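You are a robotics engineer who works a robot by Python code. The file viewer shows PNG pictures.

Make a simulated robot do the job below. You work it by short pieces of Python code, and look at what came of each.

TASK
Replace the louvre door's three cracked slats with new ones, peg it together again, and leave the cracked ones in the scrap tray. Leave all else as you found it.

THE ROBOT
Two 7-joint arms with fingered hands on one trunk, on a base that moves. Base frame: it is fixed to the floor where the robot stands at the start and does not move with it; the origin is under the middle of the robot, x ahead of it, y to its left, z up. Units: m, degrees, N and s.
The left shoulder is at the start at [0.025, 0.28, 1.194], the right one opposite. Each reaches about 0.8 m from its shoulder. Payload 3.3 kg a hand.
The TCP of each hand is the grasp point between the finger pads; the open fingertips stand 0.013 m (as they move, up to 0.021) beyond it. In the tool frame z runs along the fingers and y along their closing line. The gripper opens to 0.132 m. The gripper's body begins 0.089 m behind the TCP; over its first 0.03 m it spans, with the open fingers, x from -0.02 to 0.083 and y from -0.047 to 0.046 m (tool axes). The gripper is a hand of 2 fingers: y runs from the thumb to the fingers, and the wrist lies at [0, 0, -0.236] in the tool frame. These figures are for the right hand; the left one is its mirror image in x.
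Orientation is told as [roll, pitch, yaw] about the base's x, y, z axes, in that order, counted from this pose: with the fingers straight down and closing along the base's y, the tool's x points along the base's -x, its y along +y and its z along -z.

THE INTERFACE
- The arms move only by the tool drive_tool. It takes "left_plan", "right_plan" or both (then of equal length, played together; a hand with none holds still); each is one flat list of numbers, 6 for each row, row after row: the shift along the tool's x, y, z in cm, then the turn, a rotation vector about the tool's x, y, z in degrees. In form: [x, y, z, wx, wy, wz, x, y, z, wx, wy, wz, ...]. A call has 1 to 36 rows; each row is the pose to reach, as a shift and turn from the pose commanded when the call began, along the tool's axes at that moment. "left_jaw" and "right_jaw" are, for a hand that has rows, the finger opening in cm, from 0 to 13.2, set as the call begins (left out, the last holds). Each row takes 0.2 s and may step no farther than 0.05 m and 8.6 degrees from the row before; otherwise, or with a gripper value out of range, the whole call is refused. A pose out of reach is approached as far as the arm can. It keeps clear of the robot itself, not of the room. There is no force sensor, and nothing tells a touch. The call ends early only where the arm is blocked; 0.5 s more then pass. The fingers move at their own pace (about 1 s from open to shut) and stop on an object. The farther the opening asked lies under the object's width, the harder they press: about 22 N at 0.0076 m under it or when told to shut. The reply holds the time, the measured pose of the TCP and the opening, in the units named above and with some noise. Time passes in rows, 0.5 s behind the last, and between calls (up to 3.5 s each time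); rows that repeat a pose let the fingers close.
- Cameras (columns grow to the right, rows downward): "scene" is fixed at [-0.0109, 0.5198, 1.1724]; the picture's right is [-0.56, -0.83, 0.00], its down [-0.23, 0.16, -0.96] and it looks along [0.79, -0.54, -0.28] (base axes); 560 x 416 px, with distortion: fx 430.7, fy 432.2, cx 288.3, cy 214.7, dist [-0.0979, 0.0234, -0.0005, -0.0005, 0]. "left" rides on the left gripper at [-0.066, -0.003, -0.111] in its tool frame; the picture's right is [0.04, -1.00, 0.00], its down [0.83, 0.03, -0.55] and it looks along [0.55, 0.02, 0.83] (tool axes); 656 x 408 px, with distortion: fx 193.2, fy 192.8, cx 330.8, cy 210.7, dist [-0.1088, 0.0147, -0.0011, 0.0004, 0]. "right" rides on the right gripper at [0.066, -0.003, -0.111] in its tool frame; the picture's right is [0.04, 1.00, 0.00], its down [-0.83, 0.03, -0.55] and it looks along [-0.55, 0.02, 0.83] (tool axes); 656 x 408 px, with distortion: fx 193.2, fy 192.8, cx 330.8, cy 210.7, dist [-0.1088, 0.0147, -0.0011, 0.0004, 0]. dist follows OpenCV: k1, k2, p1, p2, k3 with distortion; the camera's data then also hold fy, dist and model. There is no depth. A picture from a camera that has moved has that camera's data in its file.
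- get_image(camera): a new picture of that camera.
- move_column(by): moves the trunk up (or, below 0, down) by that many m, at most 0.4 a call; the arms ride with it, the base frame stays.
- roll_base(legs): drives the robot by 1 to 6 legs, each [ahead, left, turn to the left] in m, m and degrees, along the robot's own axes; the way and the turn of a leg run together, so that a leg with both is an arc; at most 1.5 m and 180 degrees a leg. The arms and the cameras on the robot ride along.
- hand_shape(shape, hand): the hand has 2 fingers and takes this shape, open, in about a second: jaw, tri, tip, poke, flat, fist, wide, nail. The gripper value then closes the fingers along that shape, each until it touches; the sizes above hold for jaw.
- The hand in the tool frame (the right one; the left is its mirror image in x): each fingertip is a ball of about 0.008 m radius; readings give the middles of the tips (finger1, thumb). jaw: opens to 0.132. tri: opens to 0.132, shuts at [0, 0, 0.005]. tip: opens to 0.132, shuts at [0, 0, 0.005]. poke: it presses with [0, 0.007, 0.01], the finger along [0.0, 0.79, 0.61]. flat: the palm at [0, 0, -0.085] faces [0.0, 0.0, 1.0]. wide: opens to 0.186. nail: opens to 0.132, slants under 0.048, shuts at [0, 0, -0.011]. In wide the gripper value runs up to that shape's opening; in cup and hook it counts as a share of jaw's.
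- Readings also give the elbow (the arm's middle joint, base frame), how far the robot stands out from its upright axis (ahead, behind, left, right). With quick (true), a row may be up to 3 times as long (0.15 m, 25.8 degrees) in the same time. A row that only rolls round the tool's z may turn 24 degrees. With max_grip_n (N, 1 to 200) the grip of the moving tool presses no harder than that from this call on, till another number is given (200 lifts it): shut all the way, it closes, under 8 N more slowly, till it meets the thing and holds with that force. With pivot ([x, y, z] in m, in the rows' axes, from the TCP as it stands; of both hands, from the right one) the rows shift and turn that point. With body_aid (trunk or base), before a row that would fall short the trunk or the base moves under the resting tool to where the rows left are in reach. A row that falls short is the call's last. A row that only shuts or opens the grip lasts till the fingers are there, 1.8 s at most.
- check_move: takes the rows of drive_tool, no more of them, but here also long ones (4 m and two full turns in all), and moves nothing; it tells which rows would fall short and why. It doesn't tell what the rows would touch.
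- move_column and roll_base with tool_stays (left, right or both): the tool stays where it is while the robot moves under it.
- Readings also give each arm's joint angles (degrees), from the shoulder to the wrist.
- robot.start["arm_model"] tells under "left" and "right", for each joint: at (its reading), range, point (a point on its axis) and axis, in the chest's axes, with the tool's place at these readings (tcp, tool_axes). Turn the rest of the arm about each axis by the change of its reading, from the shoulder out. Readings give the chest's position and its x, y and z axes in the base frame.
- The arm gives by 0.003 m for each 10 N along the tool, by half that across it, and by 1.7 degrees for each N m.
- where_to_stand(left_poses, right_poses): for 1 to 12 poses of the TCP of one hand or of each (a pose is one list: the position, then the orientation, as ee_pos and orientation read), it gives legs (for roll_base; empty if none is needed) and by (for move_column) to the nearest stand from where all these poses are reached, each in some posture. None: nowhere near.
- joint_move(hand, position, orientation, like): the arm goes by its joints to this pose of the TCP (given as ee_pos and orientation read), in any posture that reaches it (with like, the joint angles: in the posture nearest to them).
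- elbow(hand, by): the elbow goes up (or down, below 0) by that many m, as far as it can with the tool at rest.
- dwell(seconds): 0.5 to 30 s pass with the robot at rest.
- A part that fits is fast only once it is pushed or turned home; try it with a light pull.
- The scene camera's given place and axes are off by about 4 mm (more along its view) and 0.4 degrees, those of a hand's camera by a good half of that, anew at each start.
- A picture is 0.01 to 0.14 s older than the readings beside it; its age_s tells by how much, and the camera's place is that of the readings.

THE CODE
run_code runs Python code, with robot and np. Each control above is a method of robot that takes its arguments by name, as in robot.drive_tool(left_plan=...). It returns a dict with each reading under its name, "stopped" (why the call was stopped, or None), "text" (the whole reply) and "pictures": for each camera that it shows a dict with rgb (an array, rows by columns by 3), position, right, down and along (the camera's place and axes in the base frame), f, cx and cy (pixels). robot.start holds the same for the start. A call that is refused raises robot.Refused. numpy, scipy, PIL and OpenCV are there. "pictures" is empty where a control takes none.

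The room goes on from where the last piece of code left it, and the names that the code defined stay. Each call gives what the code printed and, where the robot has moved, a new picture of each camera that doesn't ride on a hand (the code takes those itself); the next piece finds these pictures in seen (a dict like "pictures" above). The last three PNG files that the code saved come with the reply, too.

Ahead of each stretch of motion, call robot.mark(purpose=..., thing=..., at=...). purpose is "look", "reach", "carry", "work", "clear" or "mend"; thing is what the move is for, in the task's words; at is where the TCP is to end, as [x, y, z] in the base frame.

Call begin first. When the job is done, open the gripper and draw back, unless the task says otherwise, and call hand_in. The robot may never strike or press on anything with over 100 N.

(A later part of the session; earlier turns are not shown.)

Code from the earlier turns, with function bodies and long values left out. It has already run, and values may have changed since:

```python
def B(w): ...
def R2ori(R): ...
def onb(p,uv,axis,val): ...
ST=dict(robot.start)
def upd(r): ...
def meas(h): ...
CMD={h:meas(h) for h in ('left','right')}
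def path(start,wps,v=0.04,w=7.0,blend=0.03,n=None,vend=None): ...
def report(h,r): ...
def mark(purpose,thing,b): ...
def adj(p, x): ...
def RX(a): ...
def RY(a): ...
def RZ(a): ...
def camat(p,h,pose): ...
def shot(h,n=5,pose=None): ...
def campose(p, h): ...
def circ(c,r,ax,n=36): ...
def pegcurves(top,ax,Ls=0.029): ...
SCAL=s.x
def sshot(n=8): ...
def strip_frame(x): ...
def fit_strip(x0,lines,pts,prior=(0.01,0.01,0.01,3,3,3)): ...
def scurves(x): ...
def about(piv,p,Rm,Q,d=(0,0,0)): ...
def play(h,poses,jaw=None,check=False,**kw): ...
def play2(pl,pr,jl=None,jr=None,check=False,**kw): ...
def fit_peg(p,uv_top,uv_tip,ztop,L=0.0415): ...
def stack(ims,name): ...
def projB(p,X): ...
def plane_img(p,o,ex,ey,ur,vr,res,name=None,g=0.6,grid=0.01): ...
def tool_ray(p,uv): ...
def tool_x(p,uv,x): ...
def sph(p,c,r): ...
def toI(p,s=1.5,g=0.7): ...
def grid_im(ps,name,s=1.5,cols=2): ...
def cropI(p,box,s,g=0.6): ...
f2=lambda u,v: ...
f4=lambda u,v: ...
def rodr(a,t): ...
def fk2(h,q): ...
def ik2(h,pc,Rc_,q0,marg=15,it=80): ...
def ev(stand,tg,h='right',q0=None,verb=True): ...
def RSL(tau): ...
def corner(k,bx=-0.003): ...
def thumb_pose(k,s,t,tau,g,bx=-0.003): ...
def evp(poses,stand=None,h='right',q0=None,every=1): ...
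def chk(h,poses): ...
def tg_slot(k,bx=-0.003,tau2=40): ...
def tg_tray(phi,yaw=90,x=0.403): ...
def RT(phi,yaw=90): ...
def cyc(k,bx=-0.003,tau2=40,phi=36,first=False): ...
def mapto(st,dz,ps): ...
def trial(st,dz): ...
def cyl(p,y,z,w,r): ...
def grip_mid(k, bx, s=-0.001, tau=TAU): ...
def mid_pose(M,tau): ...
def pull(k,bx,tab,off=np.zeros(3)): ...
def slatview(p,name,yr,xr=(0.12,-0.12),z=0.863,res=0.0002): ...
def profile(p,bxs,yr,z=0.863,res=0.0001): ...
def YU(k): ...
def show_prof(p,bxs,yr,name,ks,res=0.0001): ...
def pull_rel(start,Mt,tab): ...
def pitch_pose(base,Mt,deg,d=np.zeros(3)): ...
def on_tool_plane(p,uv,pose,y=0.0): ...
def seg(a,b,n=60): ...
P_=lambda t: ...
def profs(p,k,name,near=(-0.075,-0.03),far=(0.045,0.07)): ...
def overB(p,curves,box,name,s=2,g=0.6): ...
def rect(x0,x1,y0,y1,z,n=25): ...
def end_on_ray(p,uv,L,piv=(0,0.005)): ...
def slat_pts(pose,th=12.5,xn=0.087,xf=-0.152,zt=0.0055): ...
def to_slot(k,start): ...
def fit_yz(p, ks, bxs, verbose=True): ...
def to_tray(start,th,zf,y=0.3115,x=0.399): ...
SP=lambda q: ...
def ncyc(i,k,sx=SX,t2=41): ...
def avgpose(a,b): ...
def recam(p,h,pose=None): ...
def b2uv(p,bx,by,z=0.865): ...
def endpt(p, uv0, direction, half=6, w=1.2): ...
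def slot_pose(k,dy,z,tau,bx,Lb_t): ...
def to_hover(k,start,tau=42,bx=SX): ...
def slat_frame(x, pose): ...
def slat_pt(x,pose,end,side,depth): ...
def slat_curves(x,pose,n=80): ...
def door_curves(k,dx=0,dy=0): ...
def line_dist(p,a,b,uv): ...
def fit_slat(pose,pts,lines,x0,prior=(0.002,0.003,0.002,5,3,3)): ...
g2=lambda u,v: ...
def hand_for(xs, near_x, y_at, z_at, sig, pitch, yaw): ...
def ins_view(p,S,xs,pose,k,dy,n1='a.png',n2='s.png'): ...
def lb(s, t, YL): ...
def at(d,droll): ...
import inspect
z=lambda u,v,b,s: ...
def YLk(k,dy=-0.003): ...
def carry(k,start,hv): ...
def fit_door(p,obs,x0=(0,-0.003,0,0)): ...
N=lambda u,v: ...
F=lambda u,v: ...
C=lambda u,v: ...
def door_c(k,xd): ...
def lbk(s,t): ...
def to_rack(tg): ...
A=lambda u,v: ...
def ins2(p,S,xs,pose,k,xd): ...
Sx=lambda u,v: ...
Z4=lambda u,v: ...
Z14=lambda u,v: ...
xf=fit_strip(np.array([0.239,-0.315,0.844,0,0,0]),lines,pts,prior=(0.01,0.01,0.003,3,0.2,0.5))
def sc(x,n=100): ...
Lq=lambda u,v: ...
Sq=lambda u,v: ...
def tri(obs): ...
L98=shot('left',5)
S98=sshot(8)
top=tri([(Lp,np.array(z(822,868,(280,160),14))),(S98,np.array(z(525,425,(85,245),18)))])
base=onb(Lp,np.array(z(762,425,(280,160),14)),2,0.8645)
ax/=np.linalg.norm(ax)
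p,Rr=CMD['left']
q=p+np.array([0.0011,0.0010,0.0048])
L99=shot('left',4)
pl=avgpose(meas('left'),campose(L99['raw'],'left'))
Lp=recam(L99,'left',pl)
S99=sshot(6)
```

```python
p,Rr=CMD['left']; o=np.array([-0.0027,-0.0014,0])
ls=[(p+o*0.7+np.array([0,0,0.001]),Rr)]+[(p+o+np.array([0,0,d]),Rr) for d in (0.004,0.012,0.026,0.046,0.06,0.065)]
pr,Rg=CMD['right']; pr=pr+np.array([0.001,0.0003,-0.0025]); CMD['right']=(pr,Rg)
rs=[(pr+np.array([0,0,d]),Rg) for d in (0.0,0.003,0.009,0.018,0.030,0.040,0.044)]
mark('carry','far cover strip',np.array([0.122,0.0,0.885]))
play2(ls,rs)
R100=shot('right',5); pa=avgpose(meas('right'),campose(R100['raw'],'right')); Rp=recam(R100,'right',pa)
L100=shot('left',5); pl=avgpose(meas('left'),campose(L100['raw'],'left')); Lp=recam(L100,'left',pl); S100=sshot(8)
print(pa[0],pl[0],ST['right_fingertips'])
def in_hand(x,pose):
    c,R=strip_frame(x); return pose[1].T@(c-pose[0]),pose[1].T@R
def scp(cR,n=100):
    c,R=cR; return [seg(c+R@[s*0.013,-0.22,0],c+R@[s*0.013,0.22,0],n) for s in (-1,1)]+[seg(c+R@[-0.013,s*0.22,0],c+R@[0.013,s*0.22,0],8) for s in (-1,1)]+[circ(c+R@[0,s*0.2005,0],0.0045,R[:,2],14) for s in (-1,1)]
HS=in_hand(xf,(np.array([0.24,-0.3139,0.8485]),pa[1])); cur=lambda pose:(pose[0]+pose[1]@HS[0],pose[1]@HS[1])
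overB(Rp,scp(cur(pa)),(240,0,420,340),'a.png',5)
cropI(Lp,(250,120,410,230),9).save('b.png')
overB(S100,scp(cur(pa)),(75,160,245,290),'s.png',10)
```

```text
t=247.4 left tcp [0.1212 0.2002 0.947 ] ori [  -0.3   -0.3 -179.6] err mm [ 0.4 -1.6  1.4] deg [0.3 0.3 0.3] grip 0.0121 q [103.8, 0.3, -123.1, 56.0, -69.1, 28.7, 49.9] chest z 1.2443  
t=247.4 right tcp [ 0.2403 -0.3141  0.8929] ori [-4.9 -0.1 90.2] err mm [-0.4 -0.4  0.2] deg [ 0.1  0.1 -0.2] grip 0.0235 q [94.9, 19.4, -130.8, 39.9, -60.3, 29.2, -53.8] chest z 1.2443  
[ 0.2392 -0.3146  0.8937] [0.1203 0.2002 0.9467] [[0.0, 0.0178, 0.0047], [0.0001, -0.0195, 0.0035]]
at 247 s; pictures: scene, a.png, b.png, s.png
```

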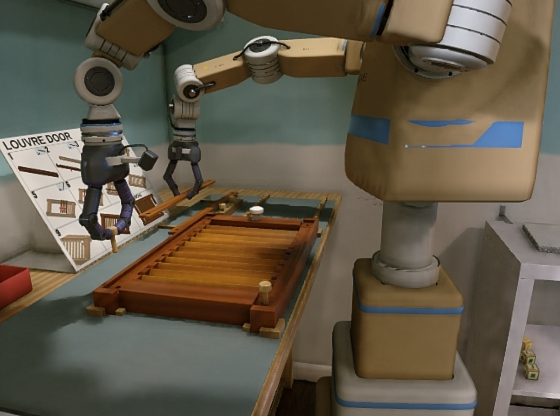

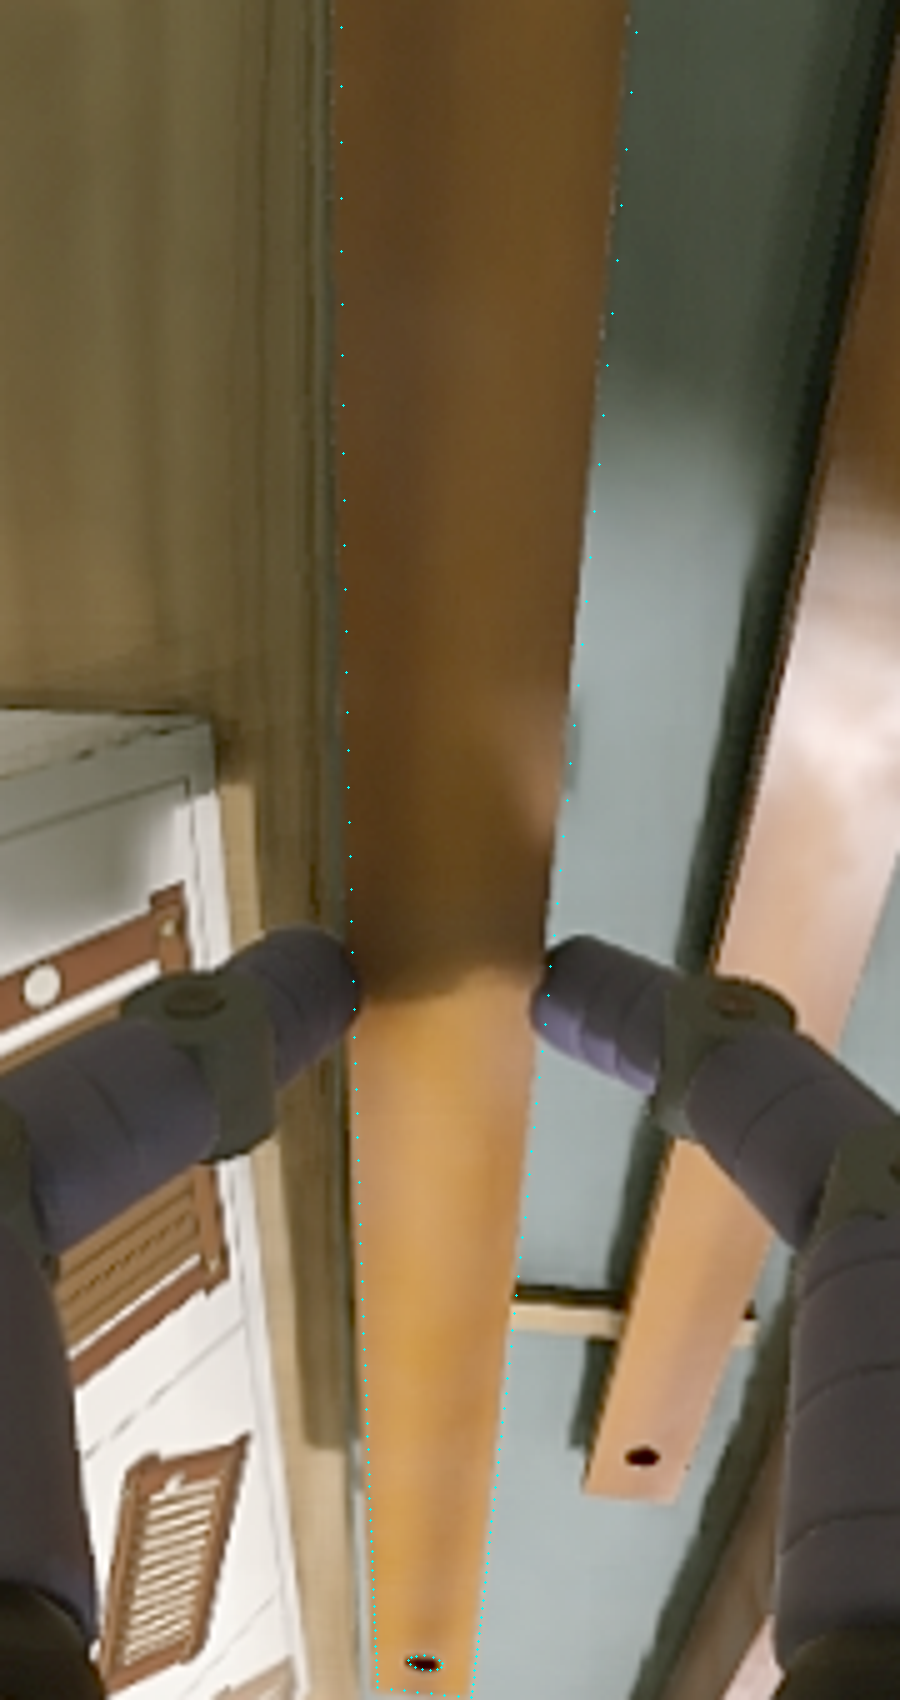

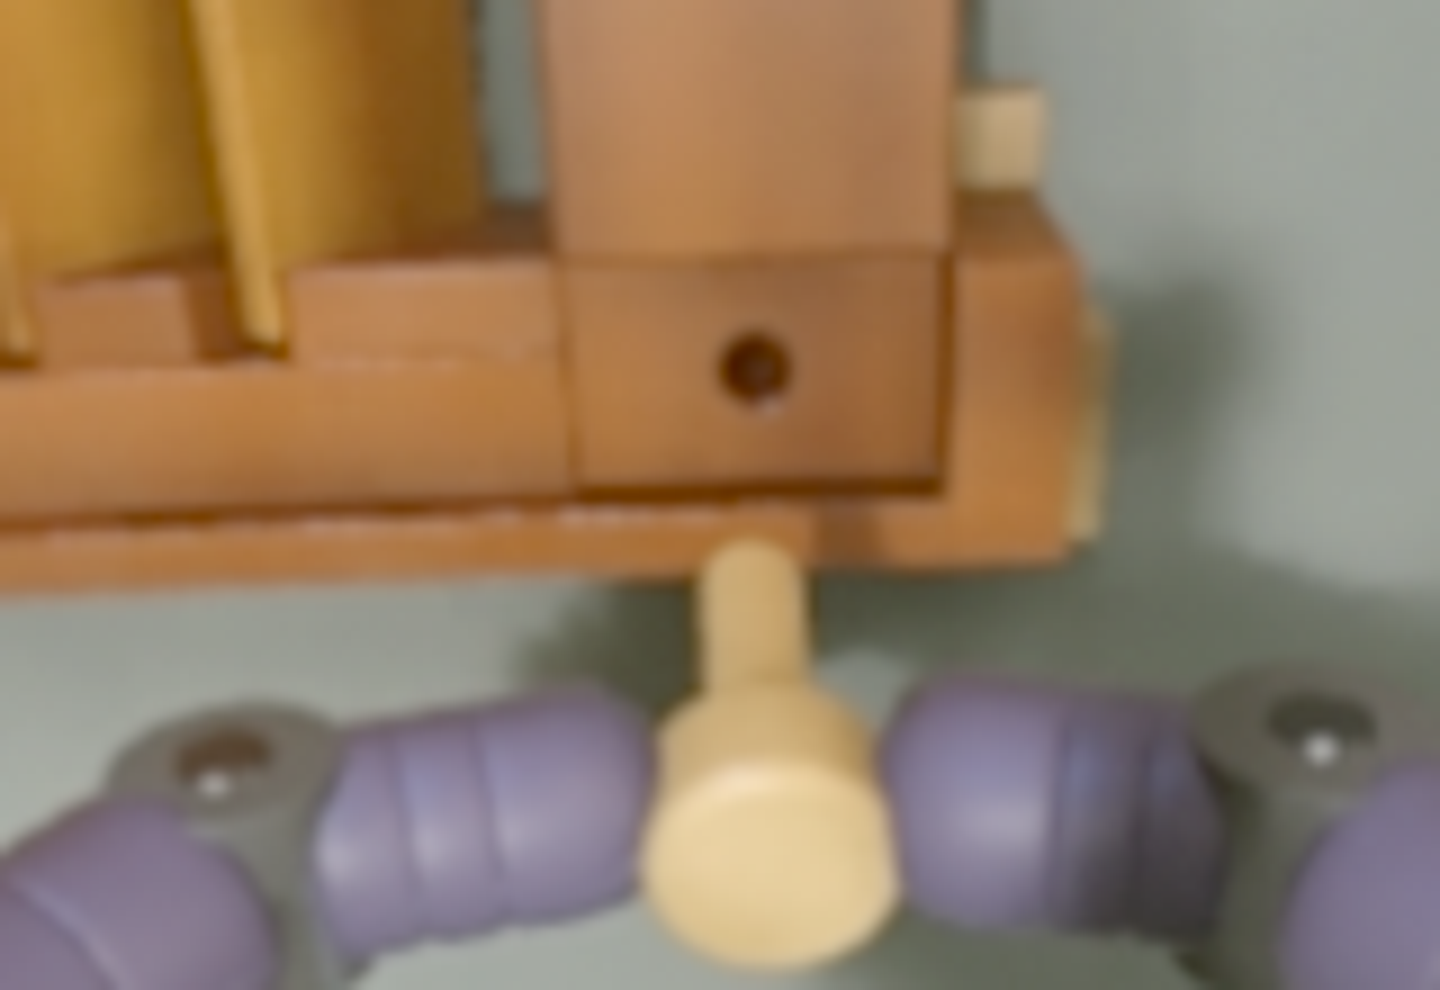

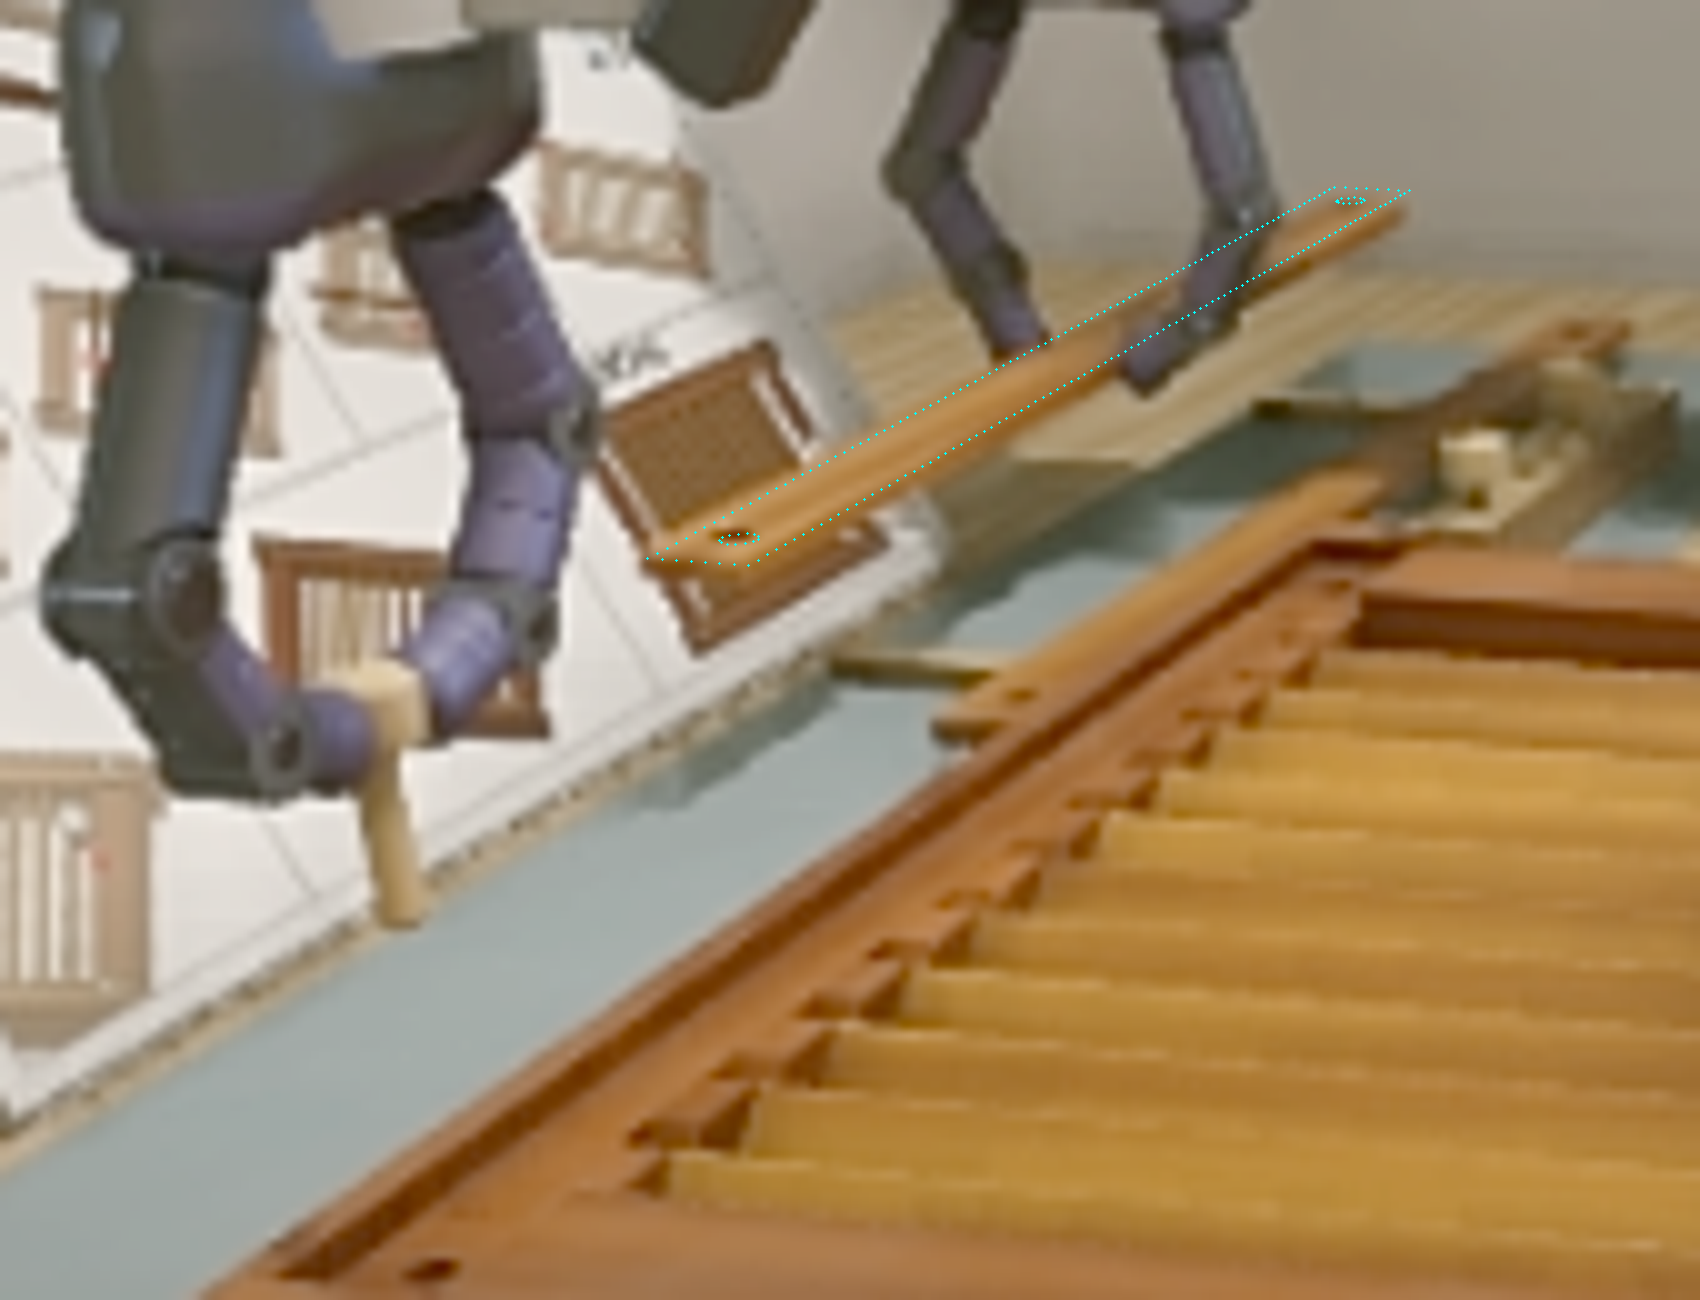

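```python
def hand_strip(c,yaw,pitch,roll=0):
    R=RZ(yaw)@RX(pitch)@RY(roll); Rh=R@HS[1].T; return np.array(c)-Rh@HS[0],Rh
CMD['right']=pa
hv=hand_strip((0.1208,-0.002,0.890),-0.2,-1.8); print(hv[0],R2ori(hv[1]))
ps=path(CMD['right'],[(np.array([0.15,-0.17,0.900]),None),(hv[0]+np.array([0,-0.03,0.006]),None),hv],v=0.036,blend=0.04)
print(len(ps),chk('right',ps+[(hv[0]+np.array([0.004,0.008,-0.01]),hv[1])]))
play('right',ps)
R101=shot('right',6); pa=avgpose(meas('right'),campose(R101['raw'],'right')); Rp=recam(R101,'right',pa)
L101=shot('left',6); pl=avgpose(meas('left'),campose(L101['raw'],'left')); Lp=recam(L101,'left',pl); S101=sshot(8)
overB(Rp,scp(cur(pa)),(240,0,420,360),'a.png',5)
overB(Lp,scp(cur(pa),200),(170,110,400,210),'b.png',8)
overB(S101,scp(cur(pa)),(85,195,245,300),'s.png',11)
```

```text
[ 0.121  -0.002   0.8907] [-4.7764  1.5529 89.6179]
12 right hand would fall short: row 13 (row 13: the arm would meet the robot's body; short by 0.013 m and 0.0 degrees; the last pose is in reach with the trunk moved by -0.4 m; with body_aid the robot looks for a place from which the rows are in reach)
t=250.9 right tcp [ 0.1228 -0.0007  0.8901] ori [-5.1  1.9 89.8] err mm [ 1.8  1.3 -0.6] deg [-0.3 -0.3  0.1] grip 0.0236 q [92.2, -16.3, -115.2, 43.9, -72.4, 13.5, -19.2] chest z 1.2455
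at 251 s; pictures: scene, a.png, b.png, s.png
```

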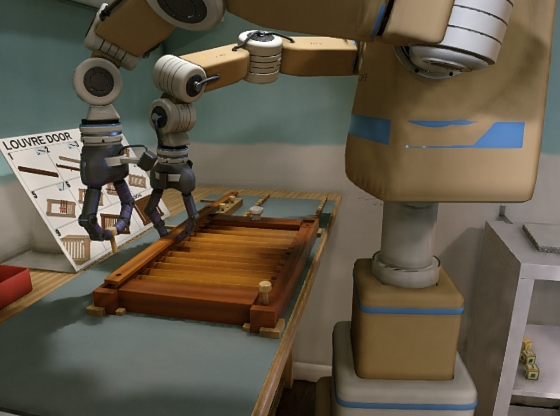

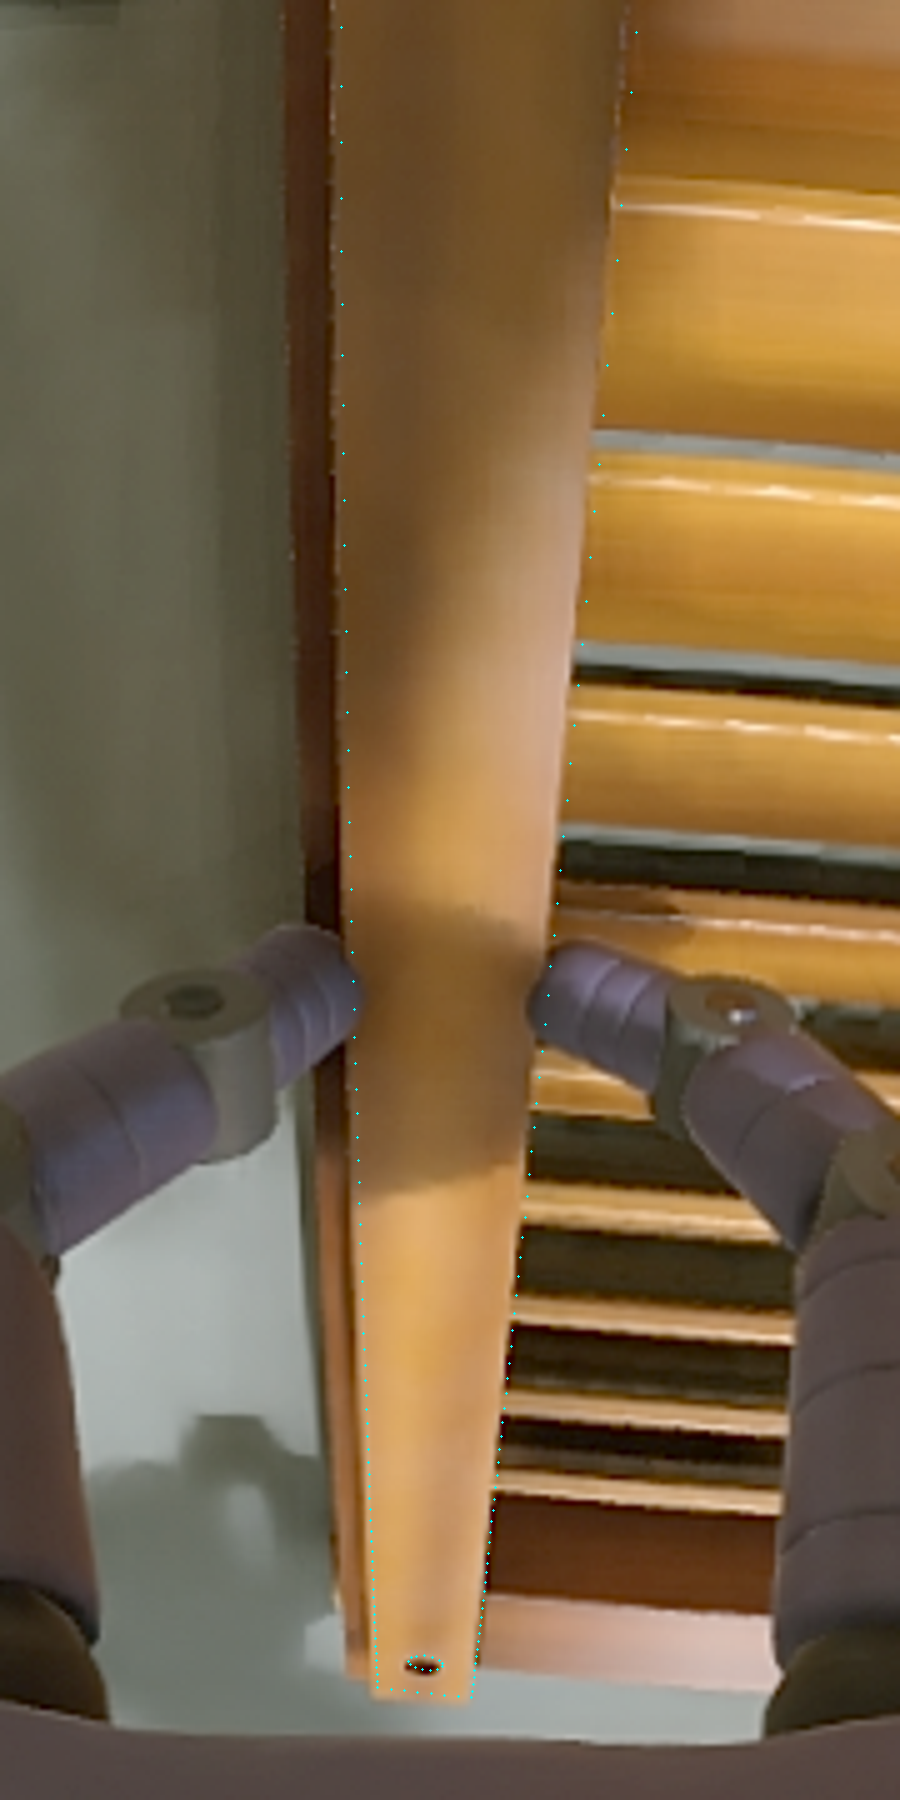

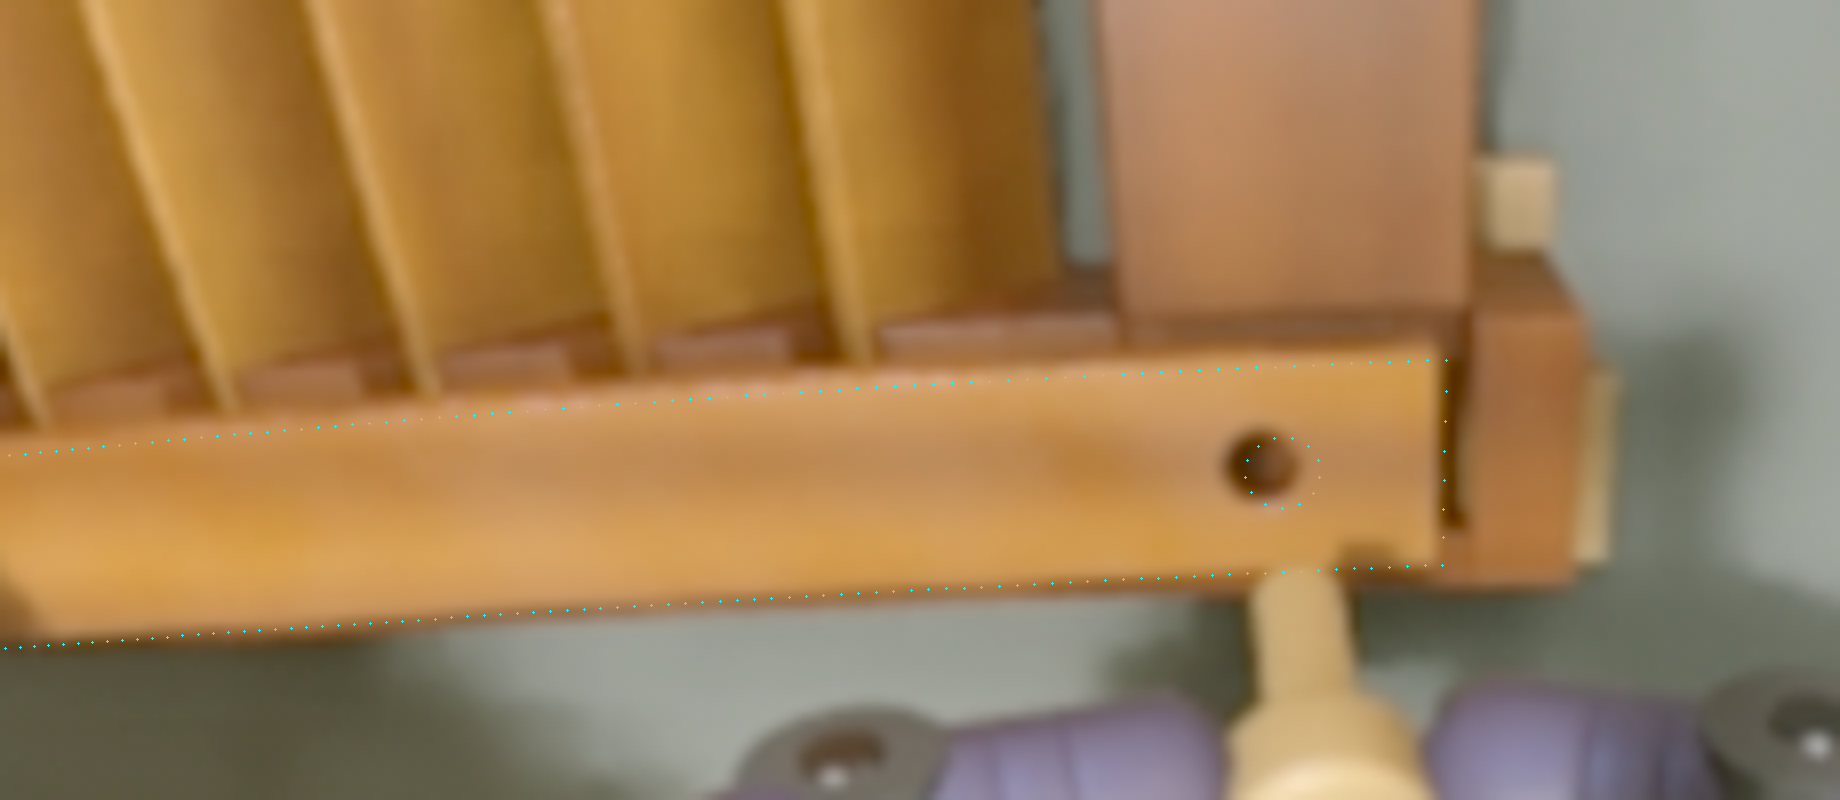

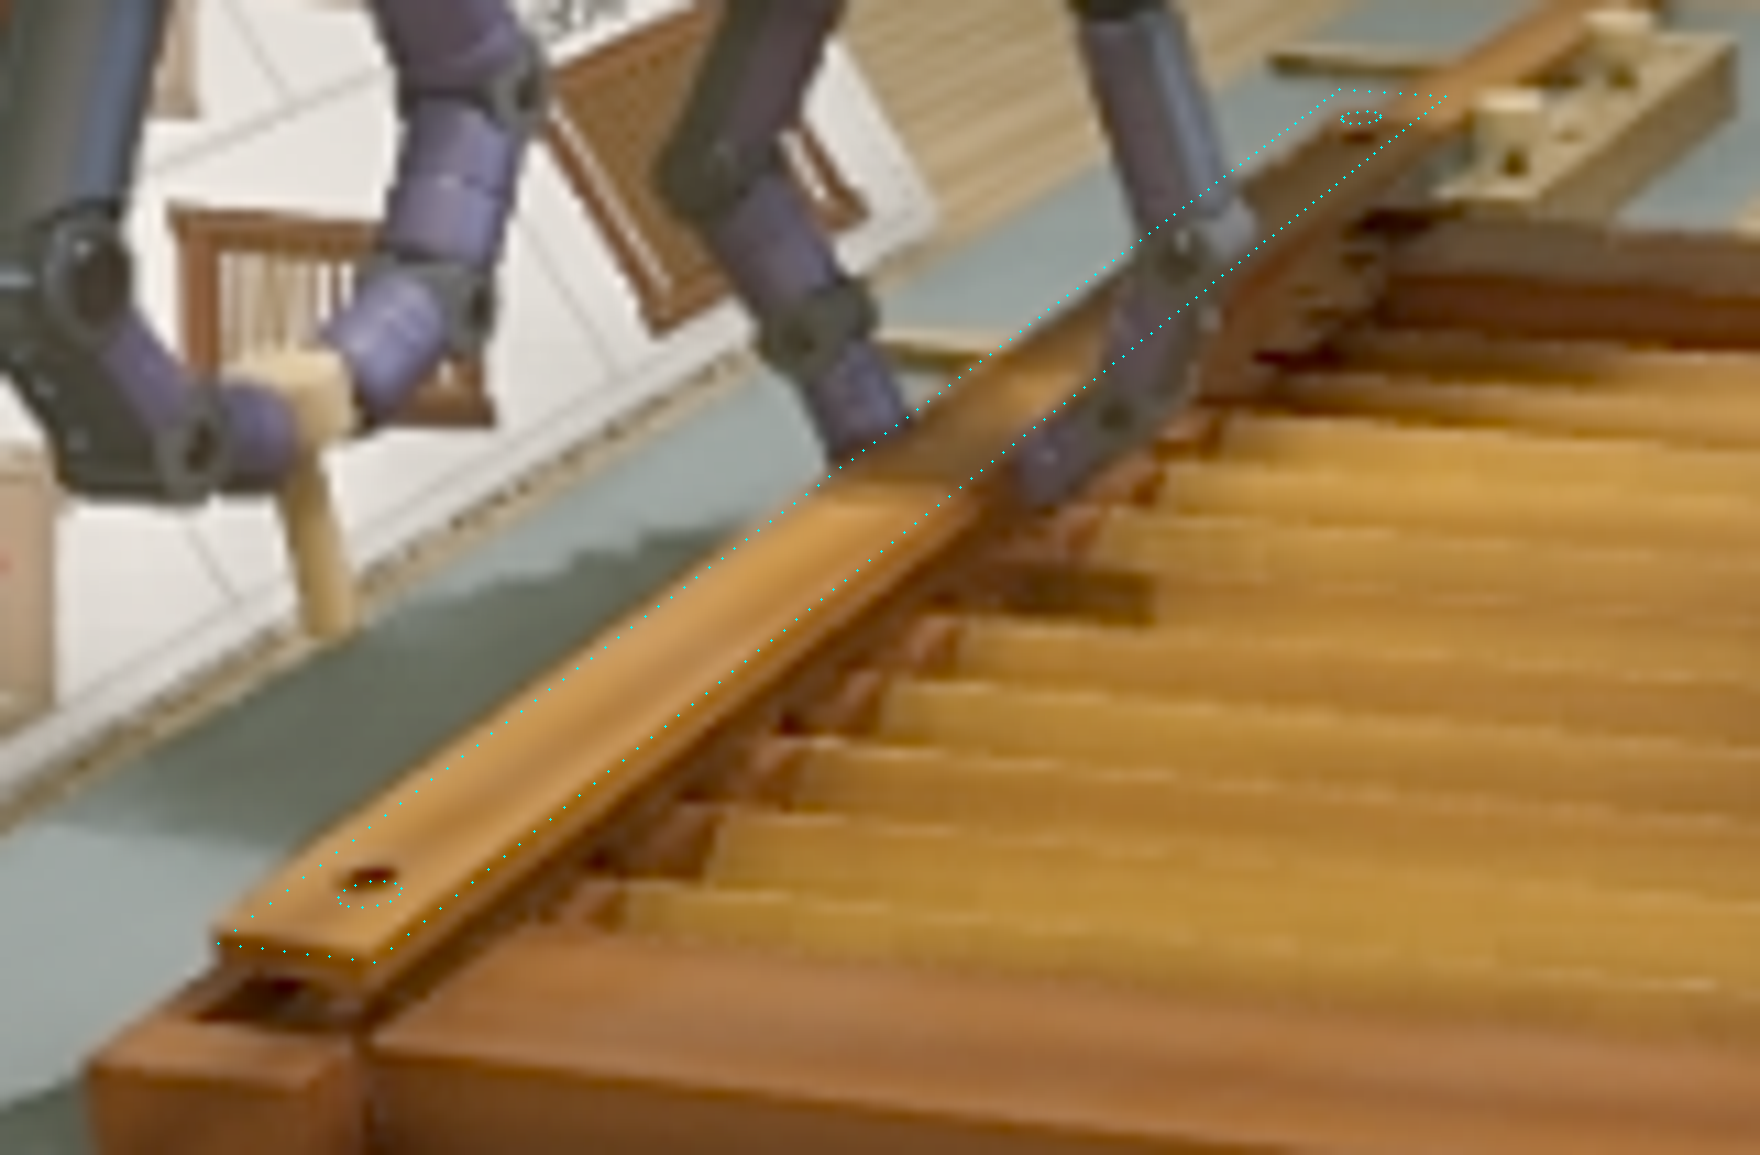

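```python
L9=lambda u,v:np.array(z(u,v,(250,120),9)); L8=lambda u,v:np.array(z(u,v,(170,110),8)); R5=lambda u,v:np.array(z(u,v,(240,0),5)); S11=lambda u,v:np.array(z(u,v,(85,195),11))
for nme,uv,zz in (('hole',L9(756,368),0.8645),('rail end',L9(560,262),0.8705),('rail end',L9(945,252),0.8705),('rim in',L9(580,504),0.8705),('rim in/endwall',L9(944,495),0.8705),('endwall',L9(955,255),0.8705),('rim out',L9(600,578),0.8705),('rim out',L9(20,598),0.8705),('rim in',L9(20,533),0.8705)):
    print(nme,np.round(onb(Lp,uv,2,zz),4))
lines=[(Rp,1,0,[R5(*q) for q in [(333,20),(337,500),(344,880),(352,1200),(365,1550),(371,1680)]]),(Rp,-1,0,[R5(*q) for q in [(625,20),(586,500),(553,880),(520,1200),(486,1550),(473,1680)]]),
       (Lp,1,0,[L8(*q) for q in [(1400,568),(800,598),(300,632)]]),(Lp,-1,-0.006,[L8(*q) for q in [(1400,343),(950,362),(400,396),(50,428)]])]
pts=[(Rp,(0,0.2005,0),R5(422,1667)),(Lp,(0,0.2005,0),L8(1261,465)),(S101,(0,0.2005,0),S11(371,880)),(S101,(0,-0.2005,0),S11(1358,134)),(S101,(0.013,0.22,0),S11(215,932)),(S101,(-0.013,0.22,0),S11(372,952))]
c,R=cur(pa); x101=fit_strip(np.array([*c,-0.2,-1.8,0]),lines,pts,prior=(0.003,0.003,0.002,1,1,2))
c,R=strip_frame(x101); print('left end',c+R@[0,0.22,0],'right end',c+R@[0,-0.22,0], 'hand',pa[0])
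print('outer stile edge seen by right cam',[np.round(onb(Rp,R5(*q),2,0.8705),4) for q in [(281,20),(291,500),(303,880),(318,1200),(340,1550),(349,1675)]])
for d in ((-0.0015,0.004,-0.008),(-0.0015,0.006,-0.011),(0.001,0.006,-0.011)): print(chk('right',[(CMD['right'][0]+np.array(d),CMD['right'][1])]))
```

```text
hole [0.1196 0.2034 0.8645]
rail end [0.1049 0.1826 0.8705]
rail end [0.1053 0.224  0.8705]
rim in [0.1331 0.1826 0.8705]
rim in/endwall [0.1334 0.2247 0.8705]
endwall [0.1056 0.2251 0.8705]
rim out [0.1426 0.1842 0.8705]
rim out [0.1422 0.1135 0.8705]
rim in [0.1337 0.1156 0.8705]
fit [ 0.1222 -0.0021  0.8879  0.0658 -1.4783 -0.2356] rms 0.7054220540452024 sd [0.0001 0.0007 0.0006 0.0686 0.1701 1.4526]
left end [0.122  0.2178 0.8822] right end [ 0.1225 -0.222   0.8936] hand [ 0.1216 -0.0008  0.8898]
outer stile edge seen by right cam [array([ 0.145 , -0.1093,  0.8705]), array([ 0.145 , -0.0603,  0.8705]), array([ 0.1452, -0.0095,  0.8705]), array([0.1454, 0.052 , 0.8705]), array([0.1453, 0.1677, 0.8705]), array([0.1453, 0.2372, 0.8705])]
right hand would fall short: row 1 (row 1: the arm would meet the robot's body; short by 0.005 m and 0.0 degrees; the last pose is in reach with the trunk moved by -0.05 m; with body_aid the robot looks for a place from which the rows are in reach)
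right hand would fall short: row 1 (row 1: the arm would meet the robot's body; short by 0.009 m and 0.0 degrees; the last pose is in reach with the trunk moved by -0.05 m; with body_aid the robot looks for a place from which the rows are in reach)
right hand would fall short: row 1 (row 1: the arm would meet the robot's body; short by 0.009 m and 0.0 degrees; the last pose is in reach with the trunk moved by -0.05 m; with body_aid the robot looks for a place from which the rows are in reach)
at 251 s; pictures: scene
```

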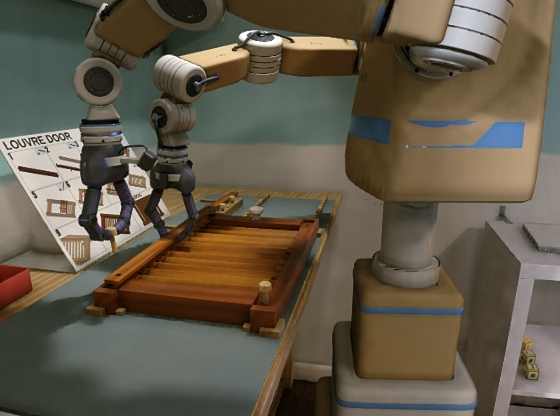

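```python
mark('carry','far cover strip',np.array([0.122,0.002,0.882]))
r=upd(robot.move_column(by=-0.06,tool_stays='both')); print(r['stopped']); report('left',r); report('right',r)
R102=shot('right',6); pa=avgpose(meas('right'),campose(R102['raw'],'right')); Rp=recam(R102,'right',pa)
L102=shot('left',6); pl=avgpose(meas('left'),campose(L102['raw'],'left')); Lp=recam(L102,'left',pl); S102=sshot(8)
CMD['right']=pa; CMD['left']=pl; print(pa[0],R2ori(pa[1]),pl[0])
for d in ((-0.0015,0.006,-0.011),(0.004,0.012,-0.013)): print(chk('right',[(CMD['right'][0]+np.array(d),CMD['right'][1])]))
cropI(Rp,(240,0,420,360),5).save('a.png'); cropI(Lp,(170,110,400,210),8).save('b.png'); cropI(S102,(85,195,245,300),11).save('s.png')
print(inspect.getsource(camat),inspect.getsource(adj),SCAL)
```

```text
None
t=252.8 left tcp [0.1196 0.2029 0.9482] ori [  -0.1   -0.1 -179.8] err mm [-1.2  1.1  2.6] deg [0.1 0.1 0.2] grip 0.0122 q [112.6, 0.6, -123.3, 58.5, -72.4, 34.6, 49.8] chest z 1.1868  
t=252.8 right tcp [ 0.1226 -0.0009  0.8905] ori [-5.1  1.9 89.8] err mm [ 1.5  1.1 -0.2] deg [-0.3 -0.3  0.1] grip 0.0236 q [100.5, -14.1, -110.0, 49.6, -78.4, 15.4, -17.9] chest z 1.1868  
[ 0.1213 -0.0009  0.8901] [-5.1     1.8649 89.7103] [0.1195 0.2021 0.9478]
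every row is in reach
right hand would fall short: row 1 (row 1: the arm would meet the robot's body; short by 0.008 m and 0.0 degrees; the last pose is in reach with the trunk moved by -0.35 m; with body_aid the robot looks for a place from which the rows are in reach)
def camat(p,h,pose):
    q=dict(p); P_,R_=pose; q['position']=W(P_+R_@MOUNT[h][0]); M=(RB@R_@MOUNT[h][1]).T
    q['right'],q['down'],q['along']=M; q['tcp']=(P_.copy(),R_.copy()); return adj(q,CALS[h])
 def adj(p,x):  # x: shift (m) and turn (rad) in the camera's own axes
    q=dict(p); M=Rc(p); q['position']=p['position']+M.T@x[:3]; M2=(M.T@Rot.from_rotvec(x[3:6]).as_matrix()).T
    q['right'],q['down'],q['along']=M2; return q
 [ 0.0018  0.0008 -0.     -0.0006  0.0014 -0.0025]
at 253 s; pictures: scene, a.png, b.png, s.png
```

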